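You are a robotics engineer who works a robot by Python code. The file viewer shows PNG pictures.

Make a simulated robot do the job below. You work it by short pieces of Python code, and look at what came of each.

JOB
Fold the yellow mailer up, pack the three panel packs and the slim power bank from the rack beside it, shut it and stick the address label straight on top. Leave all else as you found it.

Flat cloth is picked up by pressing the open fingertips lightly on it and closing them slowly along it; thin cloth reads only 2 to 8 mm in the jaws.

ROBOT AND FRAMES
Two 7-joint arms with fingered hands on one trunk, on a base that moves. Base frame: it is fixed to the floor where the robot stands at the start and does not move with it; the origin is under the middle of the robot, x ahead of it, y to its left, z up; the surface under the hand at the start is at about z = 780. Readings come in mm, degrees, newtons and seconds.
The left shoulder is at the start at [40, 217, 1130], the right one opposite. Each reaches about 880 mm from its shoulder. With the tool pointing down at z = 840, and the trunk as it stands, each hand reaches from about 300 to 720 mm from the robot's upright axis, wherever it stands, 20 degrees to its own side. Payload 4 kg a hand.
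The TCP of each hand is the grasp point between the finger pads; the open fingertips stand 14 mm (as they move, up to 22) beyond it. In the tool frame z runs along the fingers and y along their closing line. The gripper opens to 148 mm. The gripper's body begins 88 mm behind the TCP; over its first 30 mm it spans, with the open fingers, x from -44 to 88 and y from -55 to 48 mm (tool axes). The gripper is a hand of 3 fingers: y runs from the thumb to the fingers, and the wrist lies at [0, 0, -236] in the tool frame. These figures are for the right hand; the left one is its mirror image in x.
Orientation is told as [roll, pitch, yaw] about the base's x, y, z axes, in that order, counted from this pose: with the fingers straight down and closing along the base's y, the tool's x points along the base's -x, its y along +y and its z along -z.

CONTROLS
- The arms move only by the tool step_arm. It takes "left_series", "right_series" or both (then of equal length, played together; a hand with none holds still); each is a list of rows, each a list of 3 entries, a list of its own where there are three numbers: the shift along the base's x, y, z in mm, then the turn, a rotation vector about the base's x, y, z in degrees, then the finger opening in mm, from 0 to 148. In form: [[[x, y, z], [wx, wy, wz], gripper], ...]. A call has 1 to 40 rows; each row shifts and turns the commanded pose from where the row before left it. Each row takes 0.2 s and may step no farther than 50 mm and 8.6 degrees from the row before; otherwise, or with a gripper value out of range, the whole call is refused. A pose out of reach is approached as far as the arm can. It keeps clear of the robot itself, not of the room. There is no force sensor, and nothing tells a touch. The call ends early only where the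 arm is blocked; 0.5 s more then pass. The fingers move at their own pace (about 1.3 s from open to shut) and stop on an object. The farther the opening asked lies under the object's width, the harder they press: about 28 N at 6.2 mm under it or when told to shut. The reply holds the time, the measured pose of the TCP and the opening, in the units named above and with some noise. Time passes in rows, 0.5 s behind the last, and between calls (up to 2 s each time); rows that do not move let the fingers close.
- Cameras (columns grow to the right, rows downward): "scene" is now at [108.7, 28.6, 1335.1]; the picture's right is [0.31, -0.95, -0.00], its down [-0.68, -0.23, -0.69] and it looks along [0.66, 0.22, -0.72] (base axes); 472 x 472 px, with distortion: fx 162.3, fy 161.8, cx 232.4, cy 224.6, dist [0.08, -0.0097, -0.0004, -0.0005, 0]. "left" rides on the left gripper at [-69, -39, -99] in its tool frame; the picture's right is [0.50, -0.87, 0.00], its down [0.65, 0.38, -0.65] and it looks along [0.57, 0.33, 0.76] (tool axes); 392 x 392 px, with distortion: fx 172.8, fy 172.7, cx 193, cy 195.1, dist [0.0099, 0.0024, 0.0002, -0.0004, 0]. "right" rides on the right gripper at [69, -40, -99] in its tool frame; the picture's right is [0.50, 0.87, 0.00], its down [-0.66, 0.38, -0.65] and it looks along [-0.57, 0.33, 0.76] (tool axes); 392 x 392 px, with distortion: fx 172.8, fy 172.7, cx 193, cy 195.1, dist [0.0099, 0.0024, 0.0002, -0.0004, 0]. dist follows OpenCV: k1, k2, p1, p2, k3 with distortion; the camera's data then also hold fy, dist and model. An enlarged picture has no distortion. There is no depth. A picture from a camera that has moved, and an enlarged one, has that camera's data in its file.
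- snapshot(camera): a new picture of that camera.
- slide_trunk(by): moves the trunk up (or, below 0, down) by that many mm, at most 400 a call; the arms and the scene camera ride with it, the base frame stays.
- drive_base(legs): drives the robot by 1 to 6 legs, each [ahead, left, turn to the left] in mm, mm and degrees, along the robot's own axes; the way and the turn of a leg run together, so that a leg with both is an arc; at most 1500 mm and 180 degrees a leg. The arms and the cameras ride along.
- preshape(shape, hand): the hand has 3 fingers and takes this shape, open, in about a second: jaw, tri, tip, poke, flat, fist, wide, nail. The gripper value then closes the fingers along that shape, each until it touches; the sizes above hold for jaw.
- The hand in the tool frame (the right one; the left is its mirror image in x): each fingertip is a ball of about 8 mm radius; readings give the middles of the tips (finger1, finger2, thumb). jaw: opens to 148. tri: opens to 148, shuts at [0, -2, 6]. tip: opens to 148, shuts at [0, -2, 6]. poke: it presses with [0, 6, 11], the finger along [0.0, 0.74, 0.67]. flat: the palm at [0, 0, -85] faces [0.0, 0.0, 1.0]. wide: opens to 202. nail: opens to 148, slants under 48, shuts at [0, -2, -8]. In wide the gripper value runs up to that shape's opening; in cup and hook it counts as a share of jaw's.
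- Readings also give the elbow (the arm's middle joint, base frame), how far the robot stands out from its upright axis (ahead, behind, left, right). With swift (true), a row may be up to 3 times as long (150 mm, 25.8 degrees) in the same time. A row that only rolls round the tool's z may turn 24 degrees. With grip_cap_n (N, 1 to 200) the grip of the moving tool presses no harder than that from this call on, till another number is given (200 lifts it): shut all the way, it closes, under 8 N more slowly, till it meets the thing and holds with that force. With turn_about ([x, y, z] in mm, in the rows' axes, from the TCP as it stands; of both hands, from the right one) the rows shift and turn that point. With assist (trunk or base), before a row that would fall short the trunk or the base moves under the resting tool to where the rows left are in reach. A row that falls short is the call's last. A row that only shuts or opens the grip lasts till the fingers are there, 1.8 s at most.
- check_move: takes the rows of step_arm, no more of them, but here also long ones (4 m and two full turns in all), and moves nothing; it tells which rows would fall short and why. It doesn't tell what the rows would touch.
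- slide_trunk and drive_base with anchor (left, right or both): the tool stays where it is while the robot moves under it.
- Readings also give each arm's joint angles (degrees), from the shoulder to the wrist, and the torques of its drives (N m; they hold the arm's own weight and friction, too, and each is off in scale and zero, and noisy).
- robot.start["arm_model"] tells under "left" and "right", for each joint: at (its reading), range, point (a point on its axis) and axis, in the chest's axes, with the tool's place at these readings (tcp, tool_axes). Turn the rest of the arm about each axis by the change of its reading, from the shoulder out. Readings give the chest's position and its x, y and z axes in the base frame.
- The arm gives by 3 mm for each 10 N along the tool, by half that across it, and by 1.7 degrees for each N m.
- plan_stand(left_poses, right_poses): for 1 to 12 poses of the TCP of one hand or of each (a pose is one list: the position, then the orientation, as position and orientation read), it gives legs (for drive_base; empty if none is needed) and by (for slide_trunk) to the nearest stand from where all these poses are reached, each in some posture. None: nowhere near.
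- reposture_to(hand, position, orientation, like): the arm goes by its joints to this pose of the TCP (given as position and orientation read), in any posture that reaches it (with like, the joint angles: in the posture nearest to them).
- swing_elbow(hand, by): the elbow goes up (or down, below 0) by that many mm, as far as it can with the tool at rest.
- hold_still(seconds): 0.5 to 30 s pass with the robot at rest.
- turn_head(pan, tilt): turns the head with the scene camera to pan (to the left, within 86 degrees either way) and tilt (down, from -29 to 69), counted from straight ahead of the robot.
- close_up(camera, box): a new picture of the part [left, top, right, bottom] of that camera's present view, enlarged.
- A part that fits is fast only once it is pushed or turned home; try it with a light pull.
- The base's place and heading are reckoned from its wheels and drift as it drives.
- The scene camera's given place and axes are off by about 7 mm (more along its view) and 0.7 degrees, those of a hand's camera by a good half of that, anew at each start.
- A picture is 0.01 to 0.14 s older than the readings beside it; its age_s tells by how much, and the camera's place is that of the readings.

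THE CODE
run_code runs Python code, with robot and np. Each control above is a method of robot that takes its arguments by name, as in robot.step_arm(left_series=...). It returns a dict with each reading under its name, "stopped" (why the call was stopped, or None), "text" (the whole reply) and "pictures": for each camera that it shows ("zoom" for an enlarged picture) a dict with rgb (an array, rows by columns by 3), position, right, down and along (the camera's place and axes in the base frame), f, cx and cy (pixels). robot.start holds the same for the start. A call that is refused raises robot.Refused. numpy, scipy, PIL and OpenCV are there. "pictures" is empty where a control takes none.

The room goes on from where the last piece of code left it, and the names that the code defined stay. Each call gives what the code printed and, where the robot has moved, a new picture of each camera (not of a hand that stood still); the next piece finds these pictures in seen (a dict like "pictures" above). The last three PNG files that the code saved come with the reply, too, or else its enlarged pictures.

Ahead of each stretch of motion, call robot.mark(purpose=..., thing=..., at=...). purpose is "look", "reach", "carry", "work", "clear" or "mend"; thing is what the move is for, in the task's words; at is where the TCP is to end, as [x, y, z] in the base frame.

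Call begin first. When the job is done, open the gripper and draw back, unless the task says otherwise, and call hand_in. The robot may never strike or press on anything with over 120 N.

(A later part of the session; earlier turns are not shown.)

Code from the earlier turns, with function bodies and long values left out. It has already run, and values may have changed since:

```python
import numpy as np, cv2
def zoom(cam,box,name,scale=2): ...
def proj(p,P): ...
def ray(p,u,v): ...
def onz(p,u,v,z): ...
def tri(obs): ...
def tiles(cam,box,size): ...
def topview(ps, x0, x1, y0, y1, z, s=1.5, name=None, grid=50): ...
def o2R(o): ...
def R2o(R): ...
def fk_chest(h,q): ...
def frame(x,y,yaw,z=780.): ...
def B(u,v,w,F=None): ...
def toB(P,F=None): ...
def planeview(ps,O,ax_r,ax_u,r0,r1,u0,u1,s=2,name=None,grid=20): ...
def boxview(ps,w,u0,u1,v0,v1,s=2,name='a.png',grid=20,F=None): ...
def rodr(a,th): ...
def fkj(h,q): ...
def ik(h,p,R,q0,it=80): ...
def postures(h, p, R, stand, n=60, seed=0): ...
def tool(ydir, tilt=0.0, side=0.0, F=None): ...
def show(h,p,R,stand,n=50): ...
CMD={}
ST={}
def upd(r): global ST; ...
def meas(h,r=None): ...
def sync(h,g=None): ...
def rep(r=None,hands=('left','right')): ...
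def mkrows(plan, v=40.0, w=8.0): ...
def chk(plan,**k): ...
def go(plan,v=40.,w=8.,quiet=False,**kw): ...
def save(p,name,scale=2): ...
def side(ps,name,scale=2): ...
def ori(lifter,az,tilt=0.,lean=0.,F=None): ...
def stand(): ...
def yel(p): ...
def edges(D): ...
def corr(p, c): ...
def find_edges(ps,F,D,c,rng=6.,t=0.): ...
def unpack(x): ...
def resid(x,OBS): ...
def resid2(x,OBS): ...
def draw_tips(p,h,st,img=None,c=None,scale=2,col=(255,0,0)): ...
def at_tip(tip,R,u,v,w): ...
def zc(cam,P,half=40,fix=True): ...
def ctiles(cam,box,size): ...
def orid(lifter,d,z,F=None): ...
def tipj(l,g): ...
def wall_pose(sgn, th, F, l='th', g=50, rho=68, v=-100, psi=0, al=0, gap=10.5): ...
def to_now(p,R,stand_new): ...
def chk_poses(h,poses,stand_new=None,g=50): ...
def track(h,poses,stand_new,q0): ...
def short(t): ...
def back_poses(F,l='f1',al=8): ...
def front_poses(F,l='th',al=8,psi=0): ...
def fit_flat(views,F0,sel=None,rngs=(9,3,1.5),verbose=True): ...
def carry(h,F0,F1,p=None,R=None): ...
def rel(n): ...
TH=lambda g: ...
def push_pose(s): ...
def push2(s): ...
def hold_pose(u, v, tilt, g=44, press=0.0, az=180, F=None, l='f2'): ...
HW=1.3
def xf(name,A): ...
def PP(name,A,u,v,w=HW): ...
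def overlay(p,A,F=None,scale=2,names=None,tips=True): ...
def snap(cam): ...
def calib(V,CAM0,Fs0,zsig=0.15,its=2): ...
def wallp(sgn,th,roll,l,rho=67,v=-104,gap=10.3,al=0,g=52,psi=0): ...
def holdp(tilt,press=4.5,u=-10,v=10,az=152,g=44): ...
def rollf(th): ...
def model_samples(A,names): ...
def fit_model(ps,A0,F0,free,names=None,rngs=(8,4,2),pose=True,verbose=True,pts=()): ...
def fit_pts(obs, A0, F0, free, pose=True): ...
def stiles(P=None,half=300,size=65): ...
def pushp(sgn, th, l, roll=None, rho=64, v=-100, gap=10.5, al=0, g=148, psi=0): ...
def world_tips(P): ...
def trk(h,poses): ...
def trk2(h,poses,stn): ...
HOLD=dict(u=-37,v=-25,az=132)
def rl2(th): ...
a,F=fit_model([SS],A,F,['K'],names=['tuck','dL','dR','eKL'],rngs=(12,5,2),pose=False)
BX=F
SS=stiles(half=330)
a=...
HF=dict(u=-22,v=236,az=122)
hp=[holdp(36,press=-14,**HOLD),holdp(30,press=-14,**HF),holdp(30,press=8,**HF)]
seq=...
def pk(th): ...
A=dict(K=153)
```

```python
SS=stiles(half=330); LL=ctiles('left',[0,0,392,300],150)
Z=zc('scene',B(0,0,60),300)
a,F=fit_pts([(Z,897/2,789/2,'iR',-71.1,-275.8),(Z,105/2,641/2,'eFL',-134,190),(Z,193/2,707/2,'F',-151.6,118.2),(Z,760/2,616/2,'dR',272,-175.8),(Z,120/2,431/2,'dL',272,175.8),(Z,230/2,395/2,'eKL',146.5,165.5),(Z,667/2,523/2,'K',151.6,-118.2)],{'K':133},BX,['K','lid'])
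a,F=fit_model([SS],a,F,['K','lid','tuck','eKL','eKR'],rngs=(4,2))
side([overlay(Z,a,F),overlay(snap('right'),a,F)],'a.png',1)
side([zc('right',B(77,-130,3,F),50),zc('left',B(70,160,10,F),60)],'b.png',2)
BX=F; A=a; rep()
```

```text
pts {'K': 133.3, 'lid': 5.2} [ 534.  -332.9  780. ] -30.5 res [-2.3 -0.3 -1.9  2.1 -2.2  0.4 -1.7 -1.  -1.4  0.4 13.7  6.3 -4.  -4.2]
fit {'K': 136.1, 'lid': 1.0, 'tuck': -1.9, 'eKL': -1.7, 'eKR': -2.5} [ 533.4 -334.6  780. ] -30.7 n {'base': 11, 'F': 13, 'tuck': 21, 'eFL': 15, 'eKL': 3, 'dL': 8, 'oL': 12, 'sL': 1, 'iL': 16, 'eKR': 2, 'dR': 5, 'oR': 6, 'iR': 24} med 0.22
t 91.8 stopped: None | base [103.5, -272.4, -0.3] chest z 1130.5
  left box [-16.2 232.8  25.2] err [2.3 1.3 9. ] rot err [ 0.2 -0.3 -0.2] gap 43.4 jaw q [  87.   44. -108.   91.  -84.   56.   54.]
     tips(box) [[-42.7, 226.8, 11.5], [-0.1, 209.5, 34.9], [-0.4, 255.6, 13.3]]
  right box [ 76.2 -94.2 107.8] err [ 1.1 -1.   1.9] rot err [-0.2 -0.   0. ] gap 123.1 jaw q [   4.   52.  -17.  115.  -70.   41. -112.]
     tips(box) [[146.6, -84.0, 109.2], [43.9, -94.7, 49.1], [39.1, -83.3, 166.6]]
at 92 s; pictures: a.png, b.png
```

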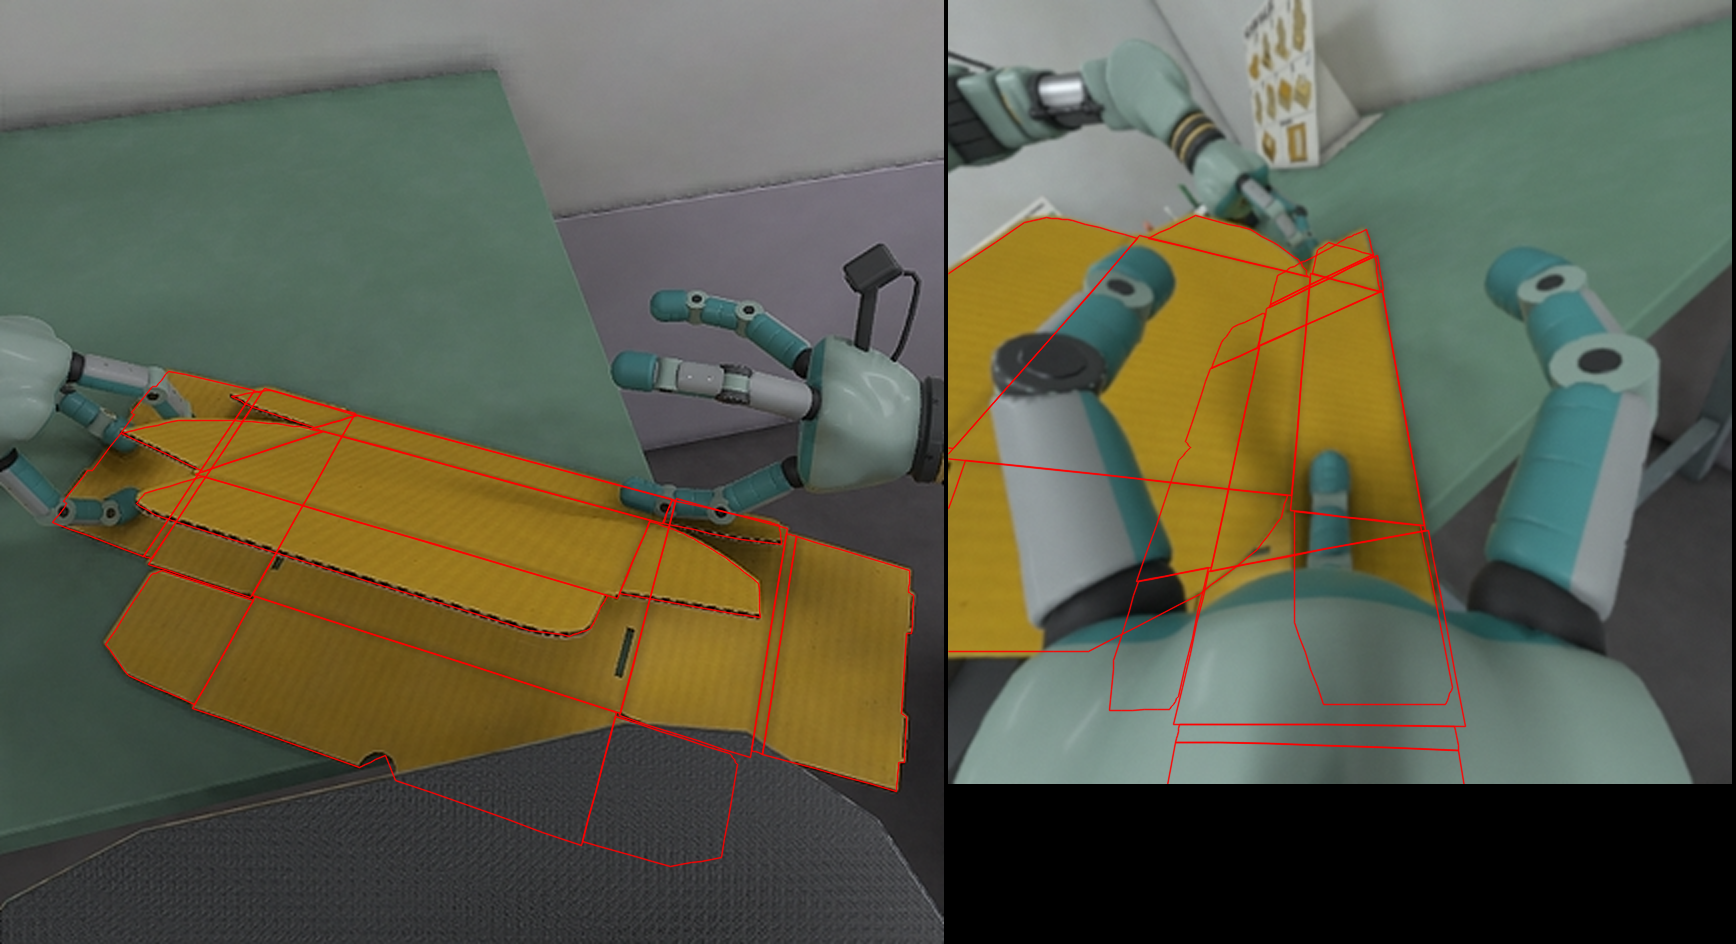

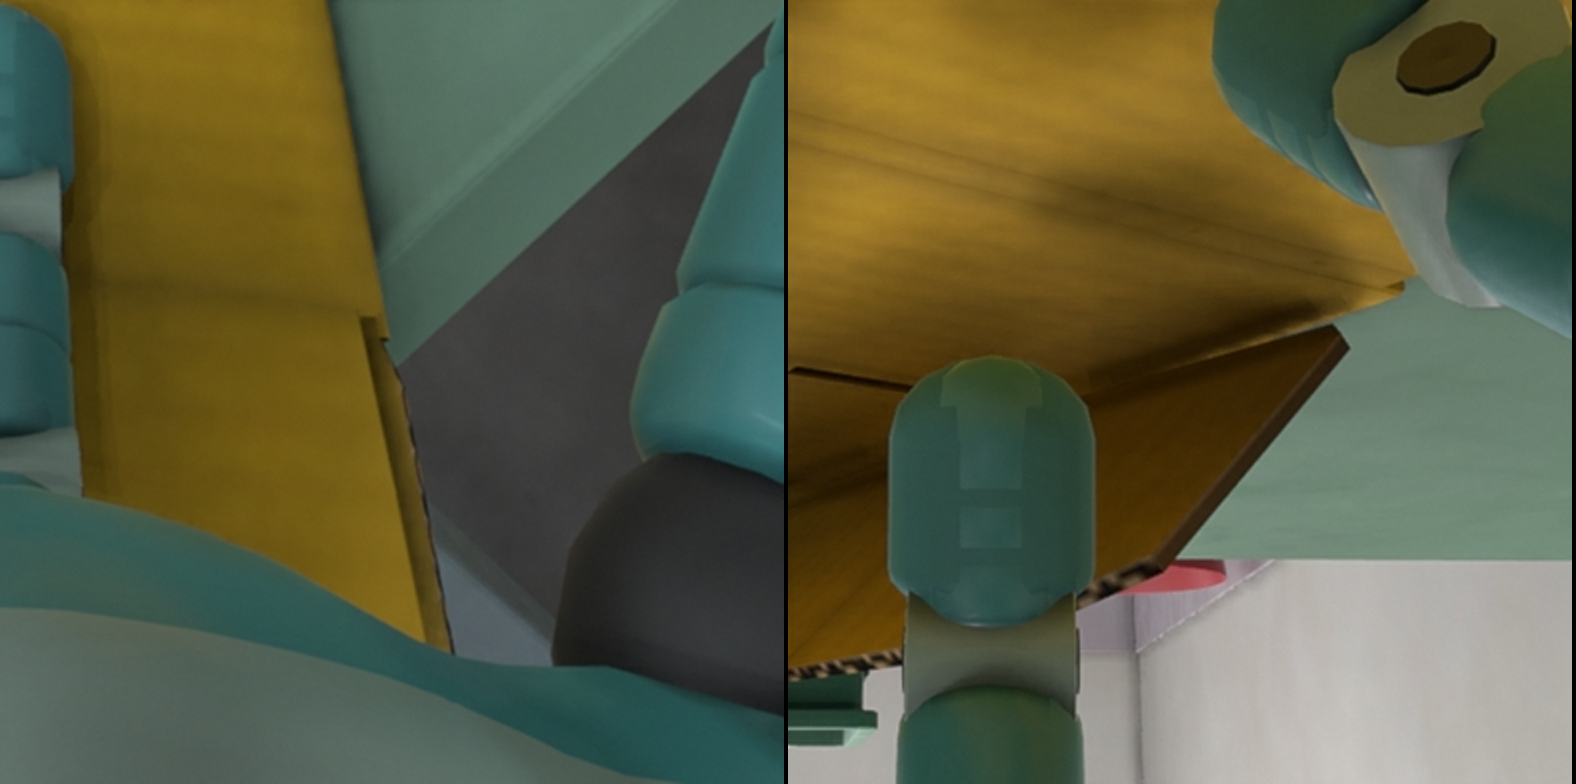

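```python
def pk(th,v=-96): return pushp(1,th,'f2',roll=np.interp(th,[40,54,90,133],[58,72,108,150]),v=v,g=125,al=np.interp(th,[100,133],[3,6]),rho=60 if th>120 else 64,psi=-2)
go([{'right':pk(133.5),'n':2}])
upd(robot.hold_still(seconds=10))
print(ST['right_joint torques'])
robot.mark(purpose='clear',thing='back wall of the mailer',at=pk(45)[0].tolist())
go([{'right':pk(th)} for th in (126,116,105,94,83,72,62,54)])
SS=stiles(half=330)
for k0 in (58,66,74):
    a,_=fit_model([SS],dict(K=k0),BX,['K','lid'],names=['tuck','dL','dR','eKL'],rngs=(12,5,2),pose=False)
side([overlay(zc('scene',B(30,-30,120),300),a),zc('right',B(110,-100,55),60)['rgb'].repeat(2,0).repeat(2,1)],'a.png',1)
```

```text
t 92.9 stopped: None | base [103.5, -272.3, -0.3] chest z 1130.1
  left box [-15.8 233.1  24.8] err [2.7 1.6 8.6] rot err [ 0.2 -0.3 -0.2] gap 44.4 jaw q [  87.   44. -108.   91.  -84.   56.   54.]
     tips(box) [[-43.1, 226.7, 11.9], [0.3, 209.8, 34.5], [-0.0, 255.9, 12.9]]
  right box [ 79.5 -94.9 112.7] err [ 0.9 -0.6 -0.6] rot err [ 0.  -0.1  0.3] gap 125.9 jaw q [   4.   52.  -17.  116.  -70.   39. -108.]
     tips(box) [[150.0, -85.7, 111.6], [43.0, -98.6, 46.0], [44.6, -83.7, 172.8]]
[7.02, 12.13, 4.13, 4.17, 0.53, 0.01, -0.21]
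t 106.2 stopped: None | base [103.5, -272.4, -0.3] chest z 1130.1
  left box [-15.9 232.7  24.7] err [2.6 1.2 8.5] rot err [ 0.1 -0.3 -0.1] gap 44.7 jaw q [  87.   44. -108.   91.  -84.   56.   55.]
     tips(box) [[-43.1, 226.3, 11.8], [0.3, 209.5, 34.4], [0.8, 255.7, 11.9]]
  right box [ 191.2 -102.4   23.6] err [ 1.1 -1.6 -1.8] rot err [-0.   0.5  0.4] gap 124.8 jaw q [ 21.  45. -30.  75. -52.  62. -70.]
     tips(box) [[204.9, -98.9, -46.1], [123.8, -97.4, 47.2], [243.8, -91.5, 69.1]]
fit {'K': 68.5, 'lid': -2.1} [ 533.4 -334.6  780. ] -30.7 n {'tuck': 21, 'dL': 17, 'dR': 9, 'eKL': 10} med 0.85
fit {'K': 68.5, 'lid': -2.0} [ 533.4 -334.6  780. ] -30.7 n {'tuck': 21, 'dL': 17, 'dR': 9, 'eKL': 10} med 0.85
fit {'K': 68.4, 'lid': -2.0} [ 533.4 -334.6  780. ] -30.7 n {'tuck': 21, 'dL': 17, 'dR': 9, 'eKL': 10} med 0.85
at 106 s; pictures: scene, right, a.png
```

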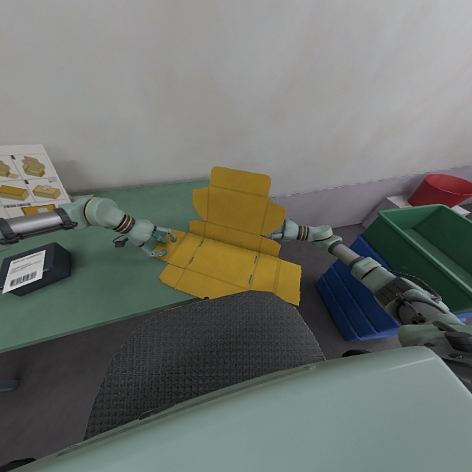

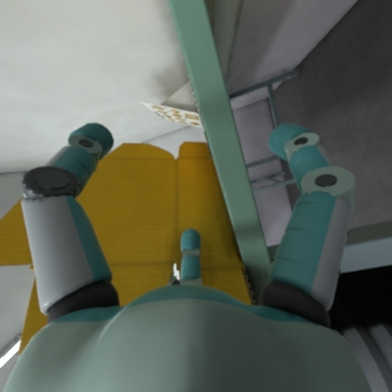

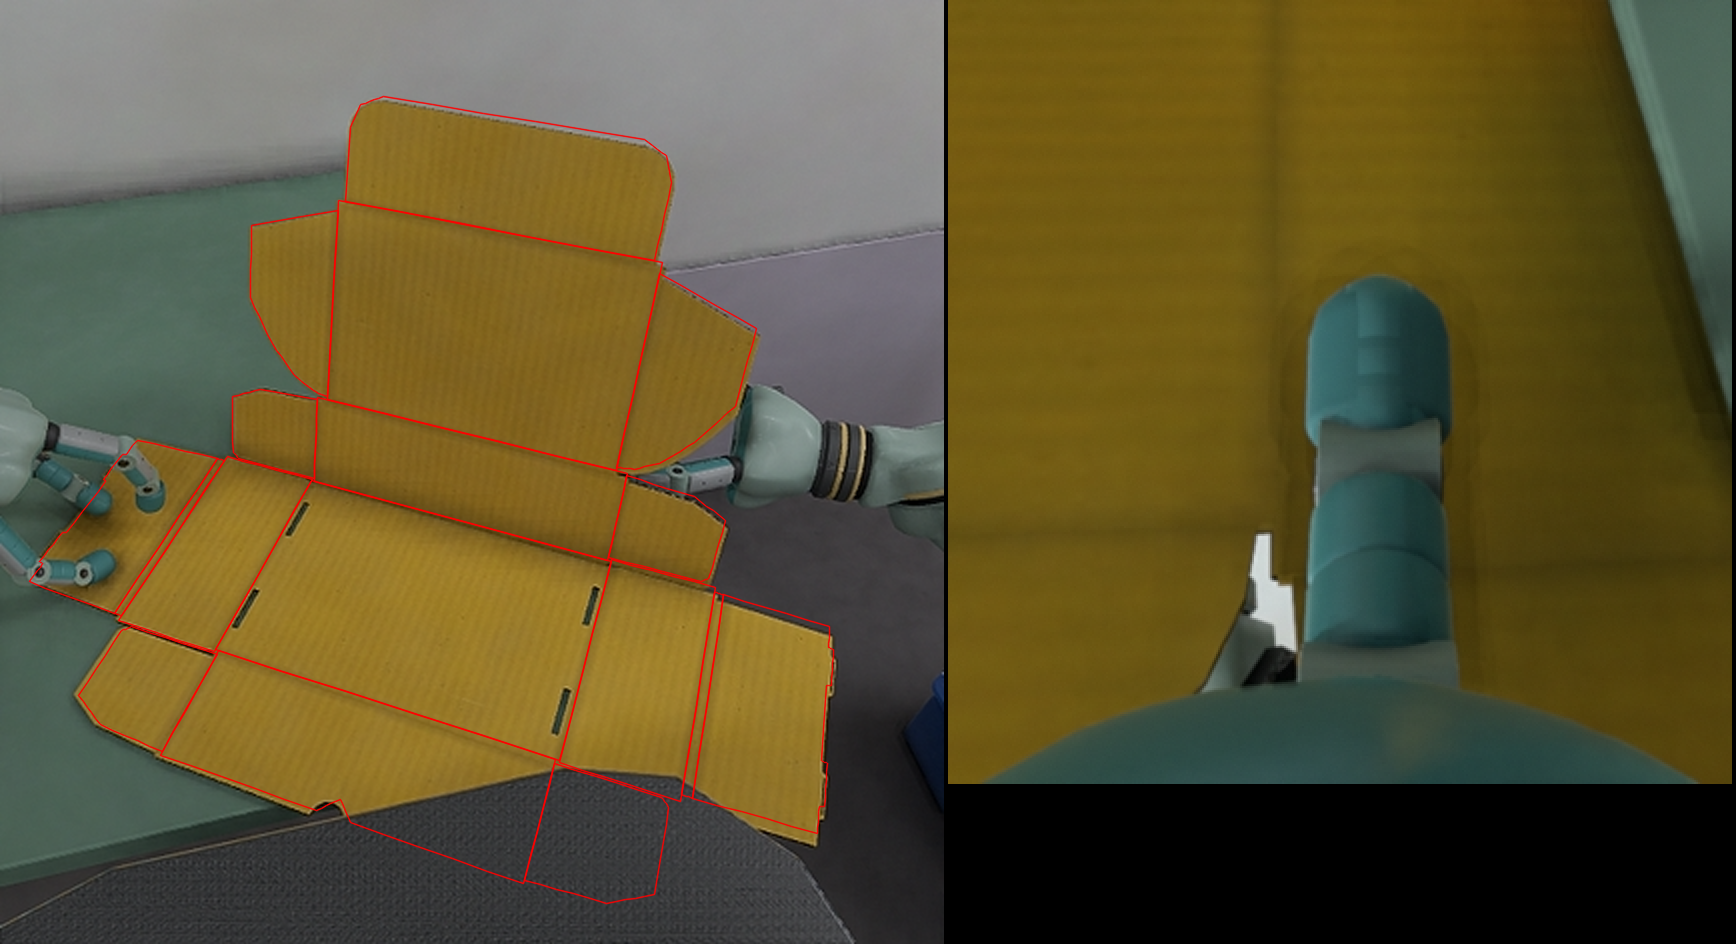

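```python
import time
t0=time.time()
a,F=fit_model([SS],dict(K=67),BX,['K','lid','tuck','oR'],rngs=(5,2))
BX=F;A=a
print(time.time()-t0)
print('corner in box',toB([420,-468,780]), 'front wall corner',B(-151.6,-118,0),'ear',B(-140,-190,0),'base corner',B(-77,-120,0))
side([overlay(zc('scene',B(30,-30,120),300),a)],'a.png',1)
```

```text
fit {'K': 66.7, 'lid': 2.4, 'tuck': -1.1, 'oR': 0.9} [ 529.7 -332.7  780. ] -31.6 n {'base': 32, 'F': 11, 'tuck': 23, 'eFL': 15, 'eKL': 10, 'dL': 17, 'oL': 6, 'iL': 16, 'eKR': 10, 'dR': 17, 'oR': 1, 'iR': 22} med 0.28
3.802701711654663
corner in box [ -22.4 -172.7    0. ] front wall corner [ 338.7 -353.7  780. ] ear [ 310.8 -421.1  780. ] base corner [ 401.2 -394.5  780. ]
at 106 s; pictures: a.png
```

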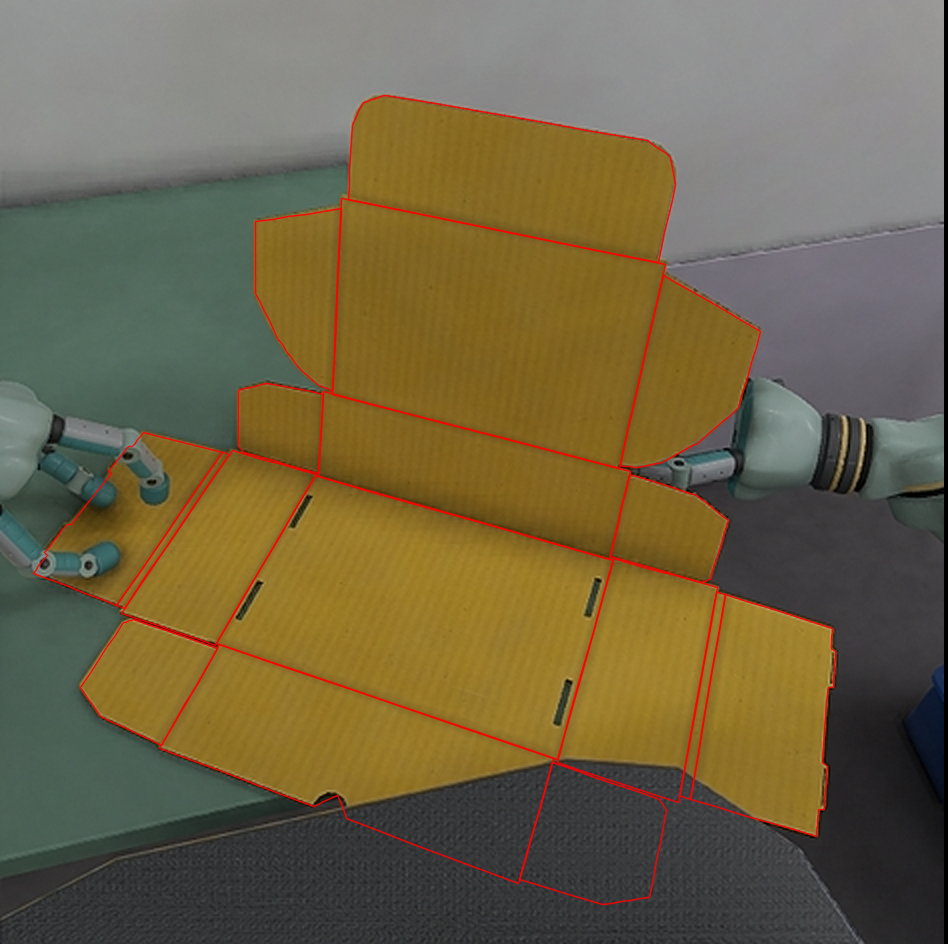

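```python
HOLD=dict(u=-42,v=0,az=124)
hp=[holdp(30,press=-14,u=-22,v=236,az=122),holdp(42,press=-14,**HOLD),holdp(42,press=9,**HOLD)]
trk2('left',hp,stand())
print('cam',toB(hp[2][0]+hp[2][1]@[-69,-39,-99]))
robot.mark(purpose='reach',thing='base of the mailer (hold it down)',at=hp[2][0].tolist())
go([{'left':(CMD['left'][0]+[0,0,23],None,None),'n':2},{'left':hp[1]},{'left':holdp(42,press=-2,**HOLD),'n':1},{'left':hp[2],'n':2}],quiet=True)
print(ST['left_joint torques'])
robot.mark(purpose='work',thing='fold the back wall past upright and hold it to set the crease',at=pk(133)[0].tolist())
def pk(th,v=-96): return pushp(1,th,'f2',roll=np.interp(th,[40,54,90,133],[58,72,108,146]),v=v,g=125,al=np.interp(th,[100,133],[3,6]),rho=64)
go([{'right':pk(th)} for th in (62,71,81,91,101,111,120,127,132)])
print(ST['right_joint torques'])
side([overlay(zc('scene',B(0,0,60),300),dict(K=134)),overlay(snap('right'),dict(K=134))],'a.png',1)
```

```text
True [88, 43, -107, 89, -81, 60, 48] [[635.0, -155.0, 828.0], [609.0, -116.0, 806.0], [661.0, -115.0, 806.0]]
   True [83, 33, -110, 120, -120, 36, 117] [[495.0, -338.0, 836.0], [468.0, -305.0, 806.0], [520.0, -303.0, 806.0]]
   True [81, 33, -111, 118, -122, 34, 117] [[495.0, -338.0, 813.0], [468.0, -305.0, 782.0], [520.0, -303.0, 782.0]]
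every row is in reach
cam [-112.3  102.9   37.5]
[7.48, -0.7, 0.1, 0.93, 0.64, 1.66, 0.28]
t 112.7 stopped: None | base [103.5, -272.4, -0.3] chest z 1130.6
  left box [-38.    0.8  25.8] err [3.7 1.3 8.8] rot err [-0.  -0.9 -0.2] gap 43.7 jaw q [  79.   34. -107.  120. -124.   38.  116.]
     tips(box) [[-62.4, -7.4, 11.0], [-23.8, -20.5, 41.4], [-21.0, 20.3, 12.5]]
  right box [ 82.4 -96.9 112.6] err [ 0.2 -0.9 -1.3] rot err [-0.2 -0.3  0.2] gap 124.5 jaw q [   1.   54.  -16.  119.  -70.   33. -100.]
     tips(box) [[152.9, -91.0, 105.9], [42.7, -97.3, 54.7], [53.0, -83.9, 175.2]]
[5.66, 12.41, 2.69, 5.01, 0.57, 0.67, -0.06]
at 113 s; pictures: scene, right, left, a.png
```

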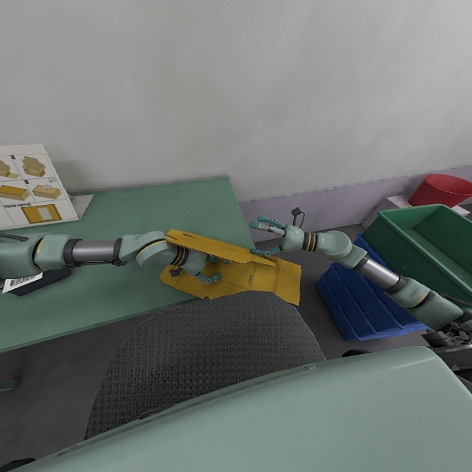

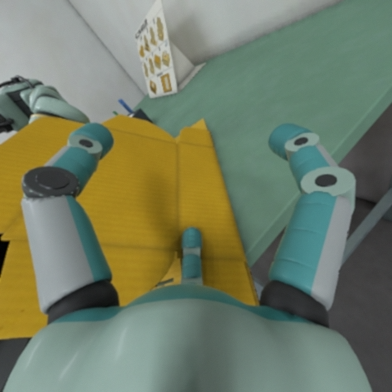

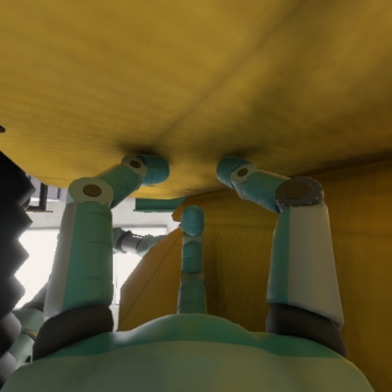

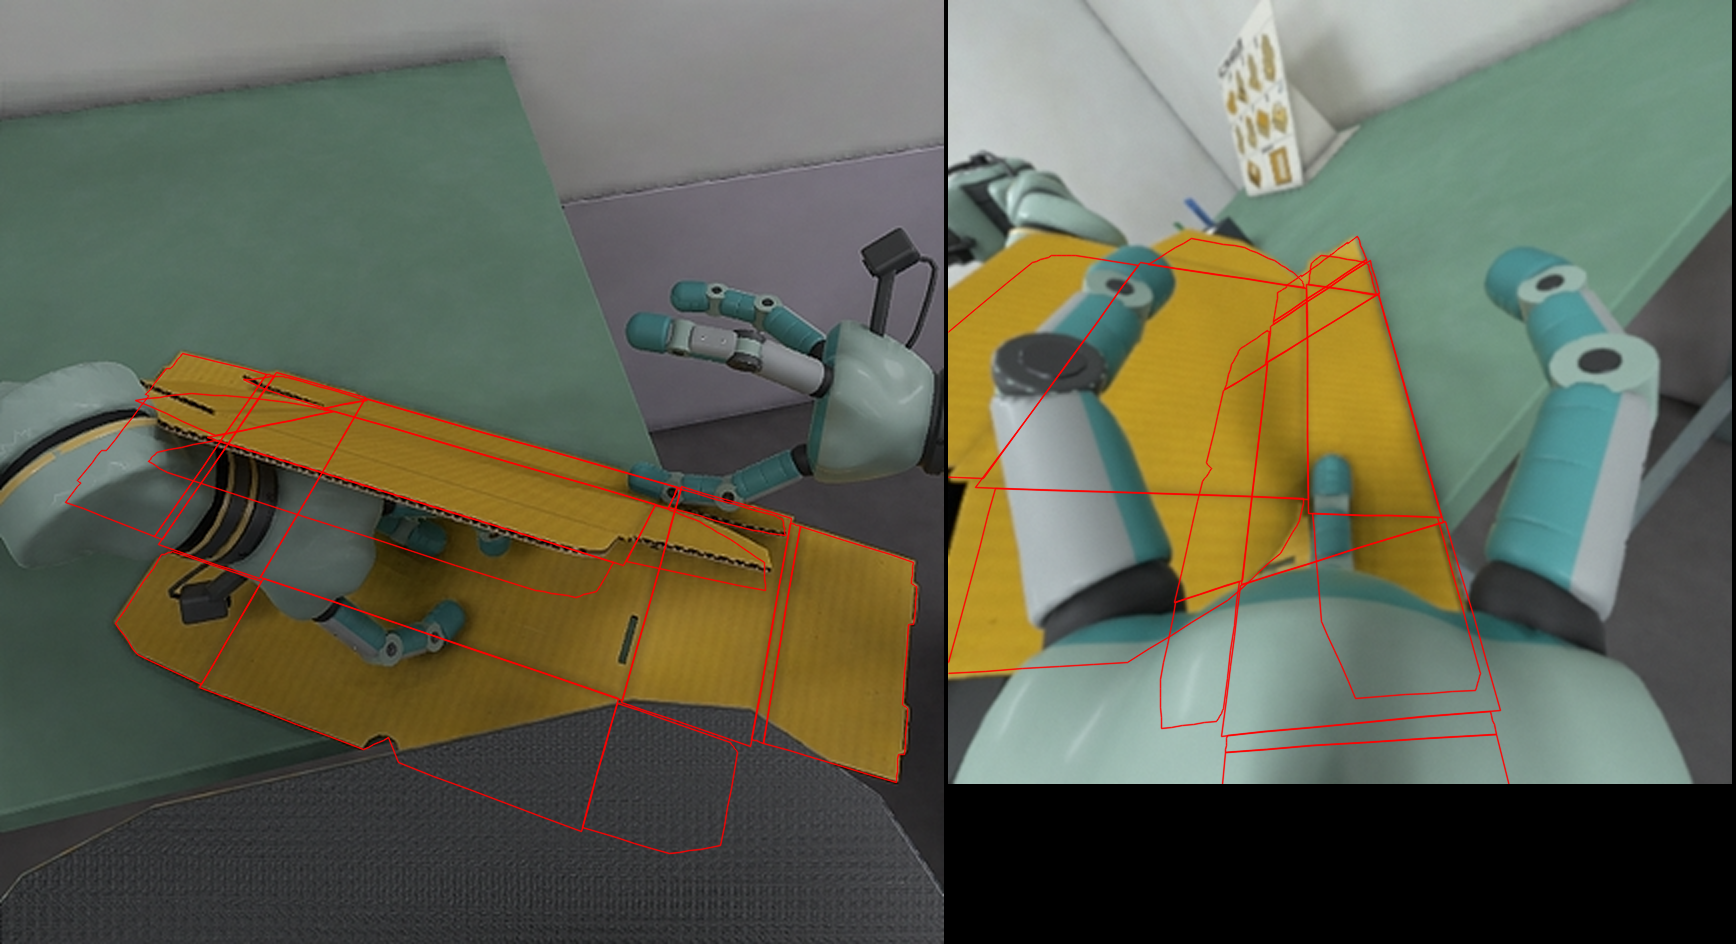

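```python
t0=time.time(); upd(robot.hold_still(seconds=30)); print('wall clock',time.time()-t0)
print(ST['right_joint torques']); rep()
Zh=zc('scene',B(0,0,60),300); I1=overlay(Zh,dict(K=134))
robot.mark(purpose='clear',thing='back wall of the mailer',at=pk(60)[0].tolist())
go([{'right':pk(th)} for th in (126,116,105,94,83,72,62)])
SS=stiles(half=330)
for k0 in (68,76,84):
    a,_=fit_model([SS],dict(K=k0),BX,['K','lid'],names=['tuck','dL','dR','eKL'],rngs=(12,5,2),pose=False)
side([I1,overlay(zc('scene',B(30,-30,120),300),a)],'a.png',1)
```

```text
wall clock 58.11349534988403
[5.17, 12.29, 3.09, 4.72, 0.47, 0.69, -0.05]
t 142.7 stopped: None | base [103.5, -272.4, -0.3] chest z 1130.6
  left box [-39.4  -0.3  26.2] err [2.3 0.2 9.2] rot err [-0.2 -0.7 -0.4] gap 43.7 jaw q [  80.   33. -107.  120. -123.   38.  115.]
     tips(box) [[-64.9, -8.4, 11.5], [-25.3, -21.6, 41.8], [-22.4, 19.1, 12.8]]
  right box [ 82.2 -96.5 112.7] err [-0.  -0.4 -1.2] rot err [-0.2 -0.4  0.1] gap 123.3 jaw q [   1.   54.  -16.  119.  -71.   33. -100.]
     tips(box) [[152.8, -90.6, 106.1], [42.3, -97.3, 54.2], [52.7, -83.4, 175.3]]
t 146.0 stopped: None | base [103.5, -272.4, -0.3] chest z 1130.6
  left box [-39.5  -0.2  26.3] err [2.2 0.3 9.3] rot err [-0.2 -0.7 -0.5] gap 42.8 jaw q [  80.   33. -107.  120. -123.   38.  115.]
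     tips(box) [[-65.0, -8.3, 11.6], [-25.3, -21.5, 41.9], [-22.5, 19.1, 12.9]]
  right box [ 184.2 -103.    40.4] err [-1.3 -0.4 -0.6] rot err [0.3 0.2 0.2] gap 125.3 jaw q [ 15.  47. -25.  84. -52.  54. -72.]
     tips(box) [[208.0, -99.6, -26.5], [114.7, -97.2, 52.3], [229.9, -94.1, 93.2]]
fit {'K': 71.2, 'lid': 0.9} [ 529.7 -332.7  780. ] -31.6 n {'tuck': 22, 'dL': 17, 'dR': 17, 'eKL': 10} med 0.43
fit {'K': 71.2, 'lid': 0.9} [ 529.7 -332.7  780. ] -31.6 n {'tuck': 22, 'dL': 17, 'dR': 17, 'eKL': 10} med 0.44
fit {'K': 71.2, 'lid': 0.9} [ 529.7 -332.7  780. ] -31.6 n {'tuck': 23, 'dL': 17, 'dR': 17, 'eKL': 10} med 0.35
at 146 s; pictures: scene, right, a.png
```

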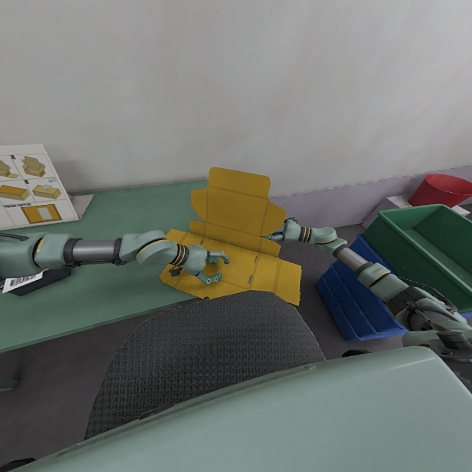

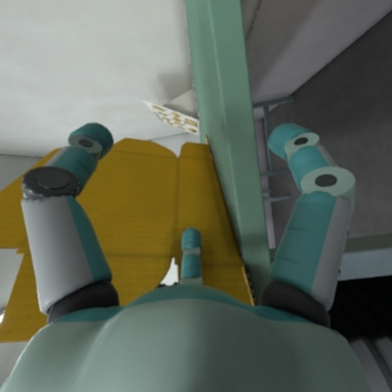

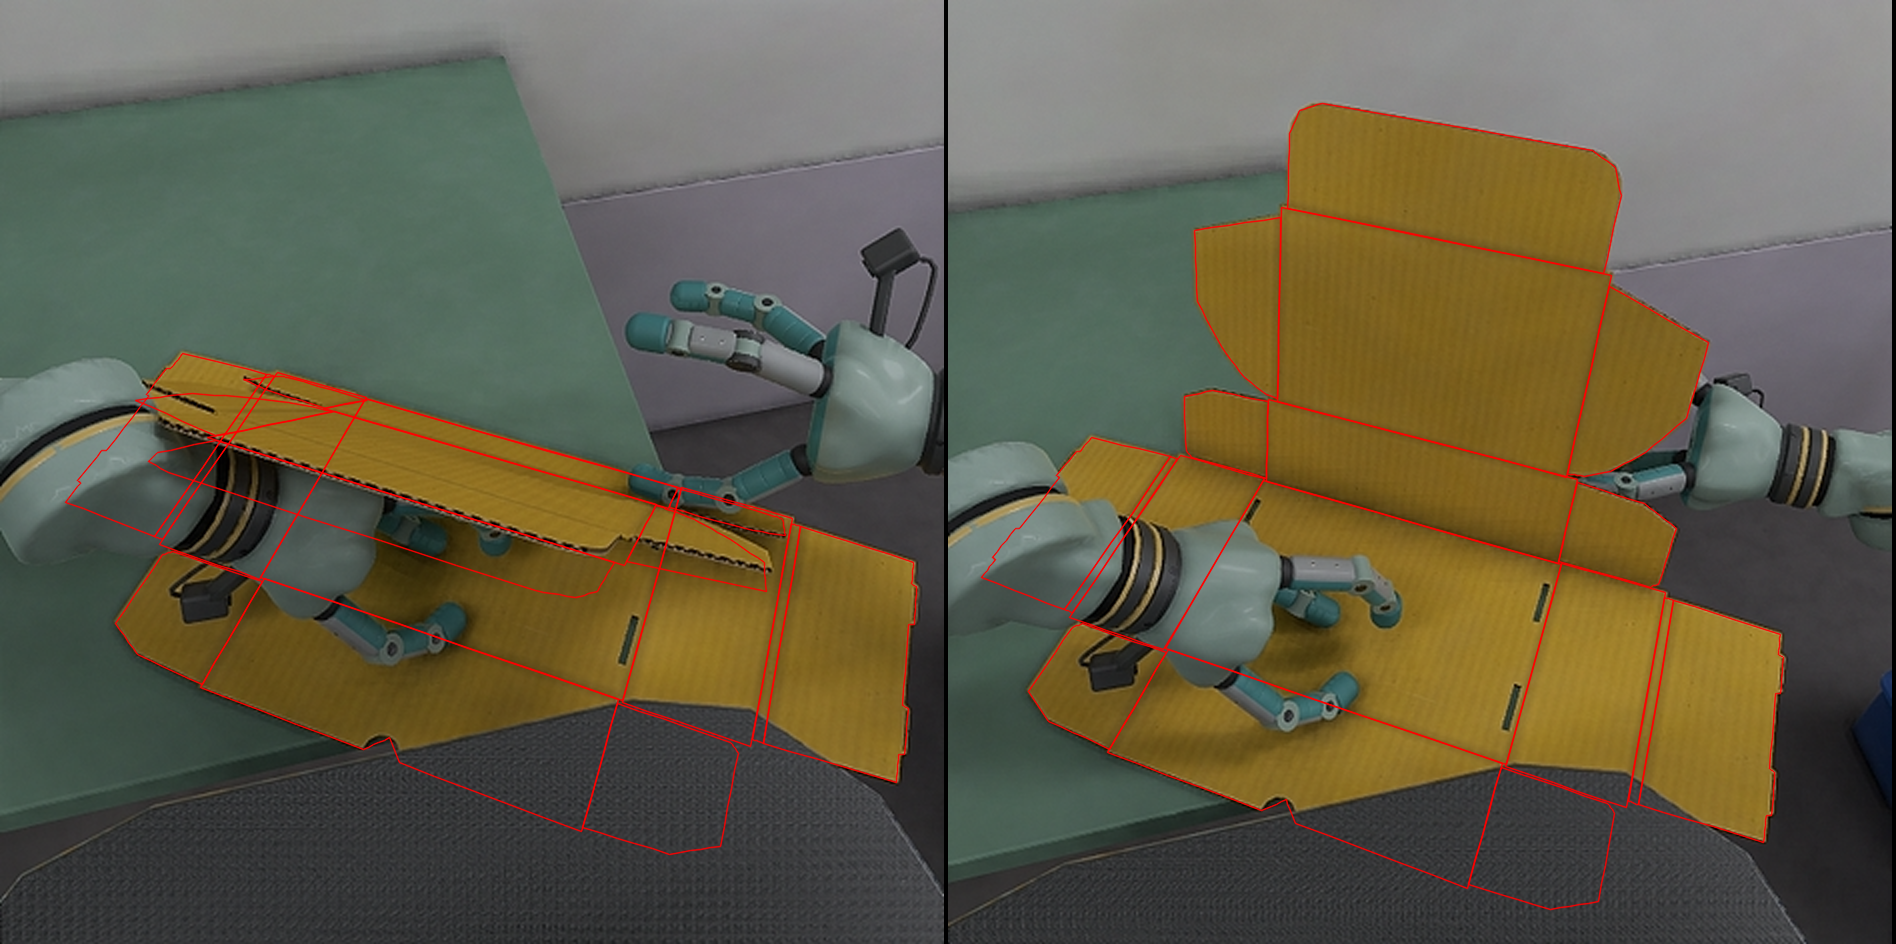

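```python
def ear_tip(sgn,s,K,phi,d=50,rho=46,gap=10.5):
    # sgn +1 back/-1 front wall; s +1 left/-1 right; middle of a fingertip on the ear's outer face
    t=np.radians(K); e=np.array([sgn*np.cos(t),0,np.sin(t)]); n=np.array([-sgn*np.sin(t),0,np.cos(t)]); f=np.radians(phi)
    return np.array([sgn*76.8,s*118.2,HW])+rho*e+n*(d*np.sin(f)-gap*np.cos(f))+np.array([0,s,0])*(d*np.cos(f)+gap*np.sin(f))
def earp(phi,K,gap=10.5,d=50,roll=104,g=125,al=8):
    r=np.radians(roll); R=orid('f2',[np.sin(r),0,-np.cos(r)],[0,1,-np.tan(np.radians(al))])
    return (B(*ear_tip(1,-1,K,phi,d=d,gap=gap))-R@tipj('f2',g),R,float(g))
path=[(0,71,16),(10,73,10.5),(25,76,10.5),(40,79,10.5),(55,80,10.5),(70,78,10.5),(85,74,10),(100,69,9.5),(112,66,9.5),(122,64,9.5)]
seq=[earp(0,66,gap=18,d=20,roll=92,al=5)]+[earp(ph,K,gap=gp) for ph,K,gp in path]
trk2('right',seq[::2],stand())
for P in seq[::2]: print([np.round(toB(P[0]+P[1]@tipj(l,125))) for l in ('f1','f2','th')], 'palm',np.round(toB(P[0]+P[1]@[0,0,-100])))
robot.mark(purpose='work',thing='fold in the back right ear',at=seq[-1][0].tolist())
go([{'right':P} for P in seq])
print(ST['right_joint torques'])
A=dict(K=66,eKR=122)
side([overlay(zc('scene',B(50,-100,50),130),A),overlay(snap('left'),A)],'a.png',1)
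```

```text
True [11, 50, -21, 85, -54, 57, -84] [[642.0, -570.0, 759.0], [553.0, -509.0, 816.0], [644.0, -559.0, 880.0]]
   True [3, 56, -15, 95, -54, 53, -89] [[616.0, -591.0, 791.0], [519.0, -525.0, 825.0], [600.0, -561.0, 909.0]]
   True [-2, 57, -13, 103, -53, 47, -86] [[594.0, -570.0, 797.0], [497.0, -504.0, 831.0], [578.0, -540.0, 915.0]]
   True [-2, 57, -15, 107, -54, 41, -81] [[588.0, -545.0, 802.0], [491.0, -479.0, 835.0], [572.0, -516.0, 919.0]]
   True [4, 57, -21, 108, -57, 37, -76] [[604.0, -524.0, 809.0], [506.0, -458.0, 842.0], [587.0, -494.0, 926.0]]
   True [9, 55, -25, 107, -59, 37, -73] [[621.0, -512.0, 810.0], [524.0, -446.0, 843.0], [605.0, -482.0, 927.0]]
every row is in reach
[array([ 220., -143.,  -21.]), array([ 112., -138.,   36.]), array([ 216., -133.,  100.])] palm [ 182. -244.   48.]
[array([ 209., -174.,   11.]), array([  92., -169.,   45.]), array([ 180., -157.,  129.])] palm [ 160. -272.   76.]
[array([ 179., -168.,   17.]), array([  62., -163.,   51.]), array([ 150., -151.,  135.])] palm [ 130. -266.   83.]
[array([ 161., -150.,   22.]), array([  44., -145.,   55.]), array([ 132., -133.,  139.])] palm [ 112. -248.   87.]
[array([ 163., -124.,   29.]), array([  46., -119.,   62.]), array([ 134., -107.,  146.])] palm [ 114. -221.   94.]
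[array([ 172., -104.,   30.]), array([  54., -100.,   63.]), array([142., -88., 147.])] palm [ 123. -202.   95.]
t 149.2 stopped: None | base [103.4, -272.4, -0.3] chest z 1130.6
  left box [-37.7  -0.5  27.4] err [ 4.  -0.1 10.4] rot err [-0.3 -0.6 -0.5] gap 47.3 jaw q [  80.   33. -107.  119. -122.   37.  114.]
     tips(box) [[-63.0, -7.6, 13.4], [-23.6, -21.8, 43.0], [-20.1, 20.5, 14.2]]
  right box [ 123.4 -104.    80.6] err [ 0.6 -0.6 -0.4] rot err [0.  0.3 0.4] gap 125.5 jaw q [  8.  55. -23. 107. -59.  37. -73.]
     tips(box) [[172.0, -104.3, 28.7], [54.0, -100.9, 63.7], [143.7, -88.3, 146.1]]
[8.77, 12.73, 5.15, 4.05, 0.57, -0.22, -0.15]
at 149 s; pictures: scene, right, left, a.png
```

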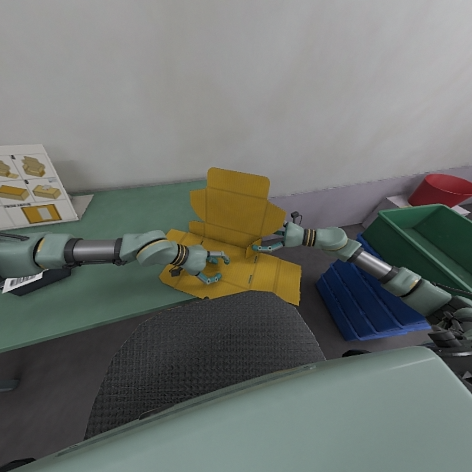

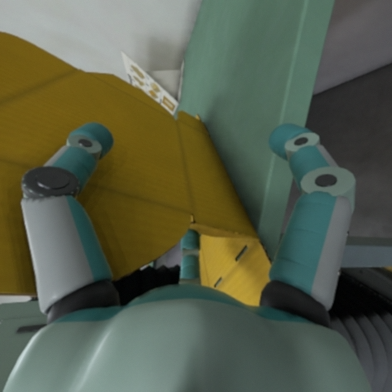

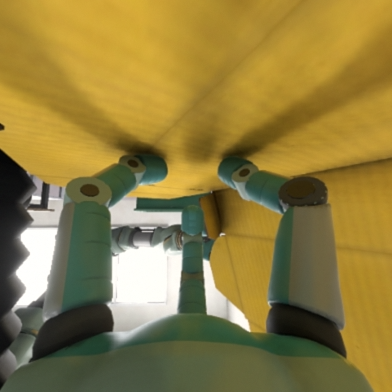

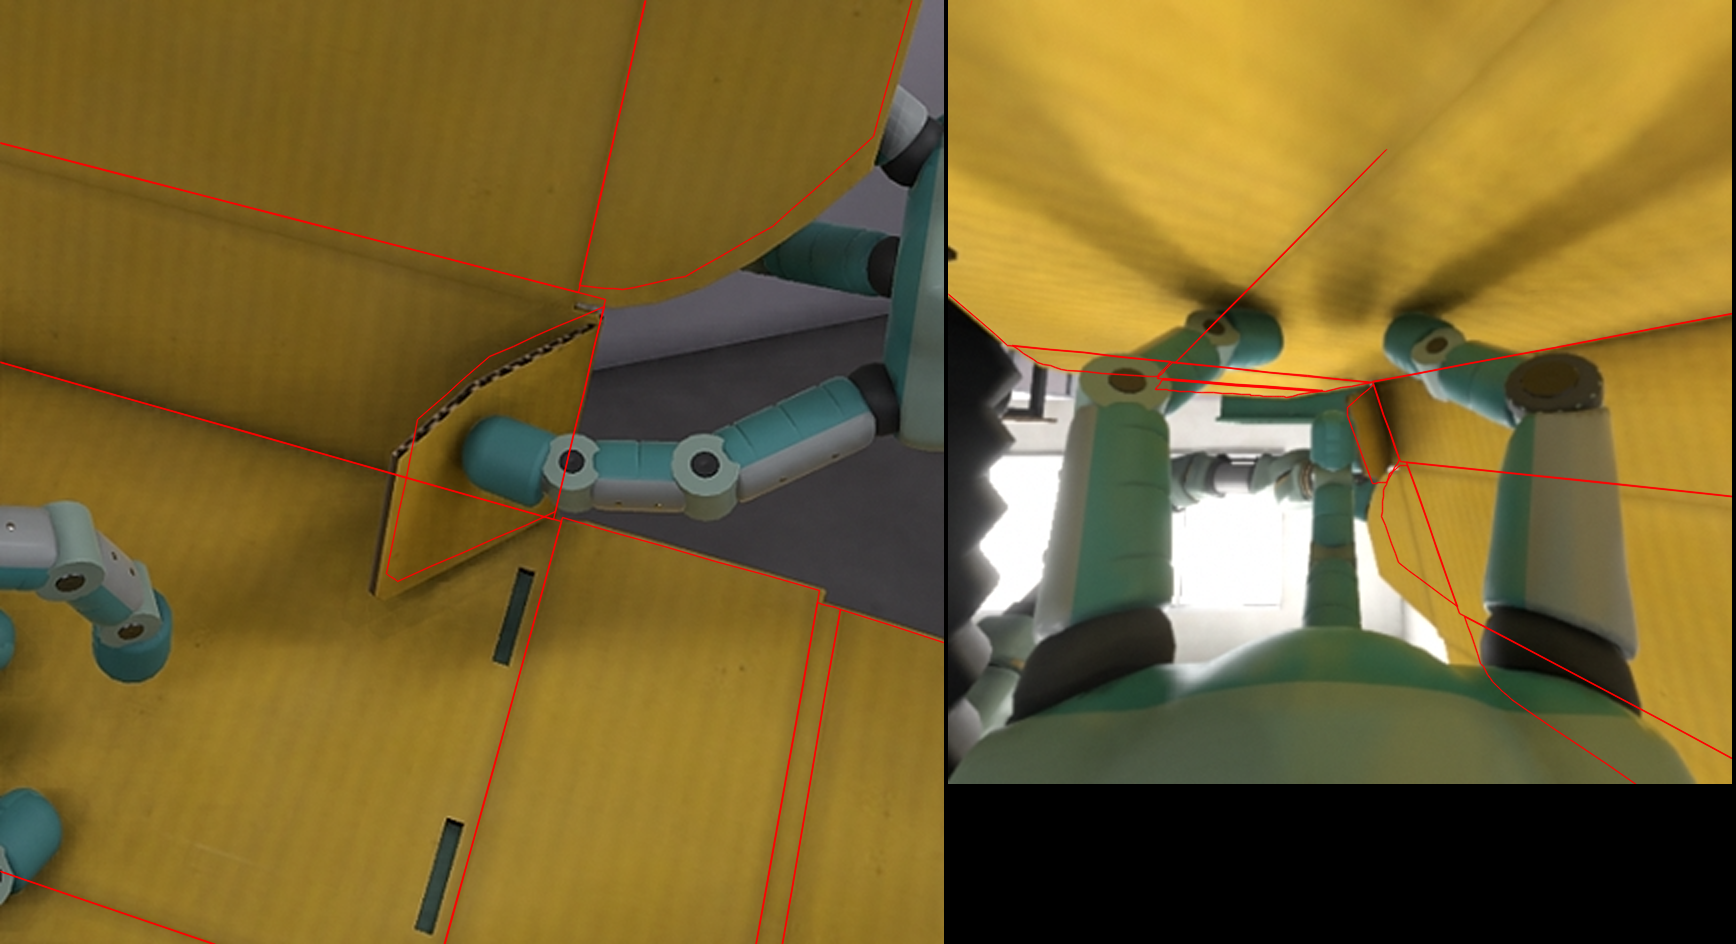

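```python
go([{'right':earp(132,69,gap=9.5,d=47)},{'right':earp(141,68,gap=9.5,d=47),'n':1}])
print(ST['right_joint torques'])
def fit_local(A0,free,names,P,half=110,rngs=(6,3,1.5),extra=()):
    views=[ctiles_around('scene',P,half)]+[ctiles(c,[0,0,392,300],150) for c in extra]
    return fit_model(views,A0,BX,free,names=names,rngs=rngs,pose=False)[0]
def ctiles_around(cam,P,half):
    p=snap(cam); uv,z=proj(p,P); hp=half*p['f']/z; n=p['rgb'].shape[0]
    return ctiles(cam,[int(max(uv[0]-hp,0)),int(max(uv[1]-hp,0)),int(min(uv[0]+hp,n)),int(min(uv[1]+hp,n))],int(min(60,2*hp)))
A=fit_local(dict(K=68),['K','lid'],['tuck','dL','dR','eKL'],B(130,0,170),half=230,rngs=(12,5,2))
A['eKR']=138
side([overlay(zc('scene',B(50,-100,50),130),A),overlay(snap('left'),A)],'a.png',1)
```

```text
t 150.3 stopped: None | base [103.5, -272.4, -0.3] chest z 1130.6
  left box [-37.6  -0.1  26.8] err [4.1 0.3 9.8] rot err [-0.2 -0.7 -0.3] gap 44.4 jaw q [  80.   33. -107.  120. -123.   38.  115.]
     tips(box) [[-62.7, -7.8, 12.8], [-23.4, -21.4, 42.4], [-20.3, 20.1, 13.2]]
  right box [127.8 -92.3  75. ] err [-0.4 -1.1 -0.4] rot err [0.  0.3 0.4] gap 124.4 jaw q [ 10.  54. -25. 105. -60.  38. -73.]
     tips(box) [[176.4, -92.6, 23.1], [59.8, -88.8, 57.4], [148.1, -76.6, 140.5]]
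[9.0, 12.4, 5.15, 4.12, 0.42, -0.23, -0.22]
fit {'K': 68.9, 'lid': 1.0} [ 529.7 -332.7  780. ] -31.6 n {'tuck': 29, 'dL': 17, 'dR': 17, 'eKL': 10} med 0.43
at 150 s; pictures: scene, right, left, a.png
```

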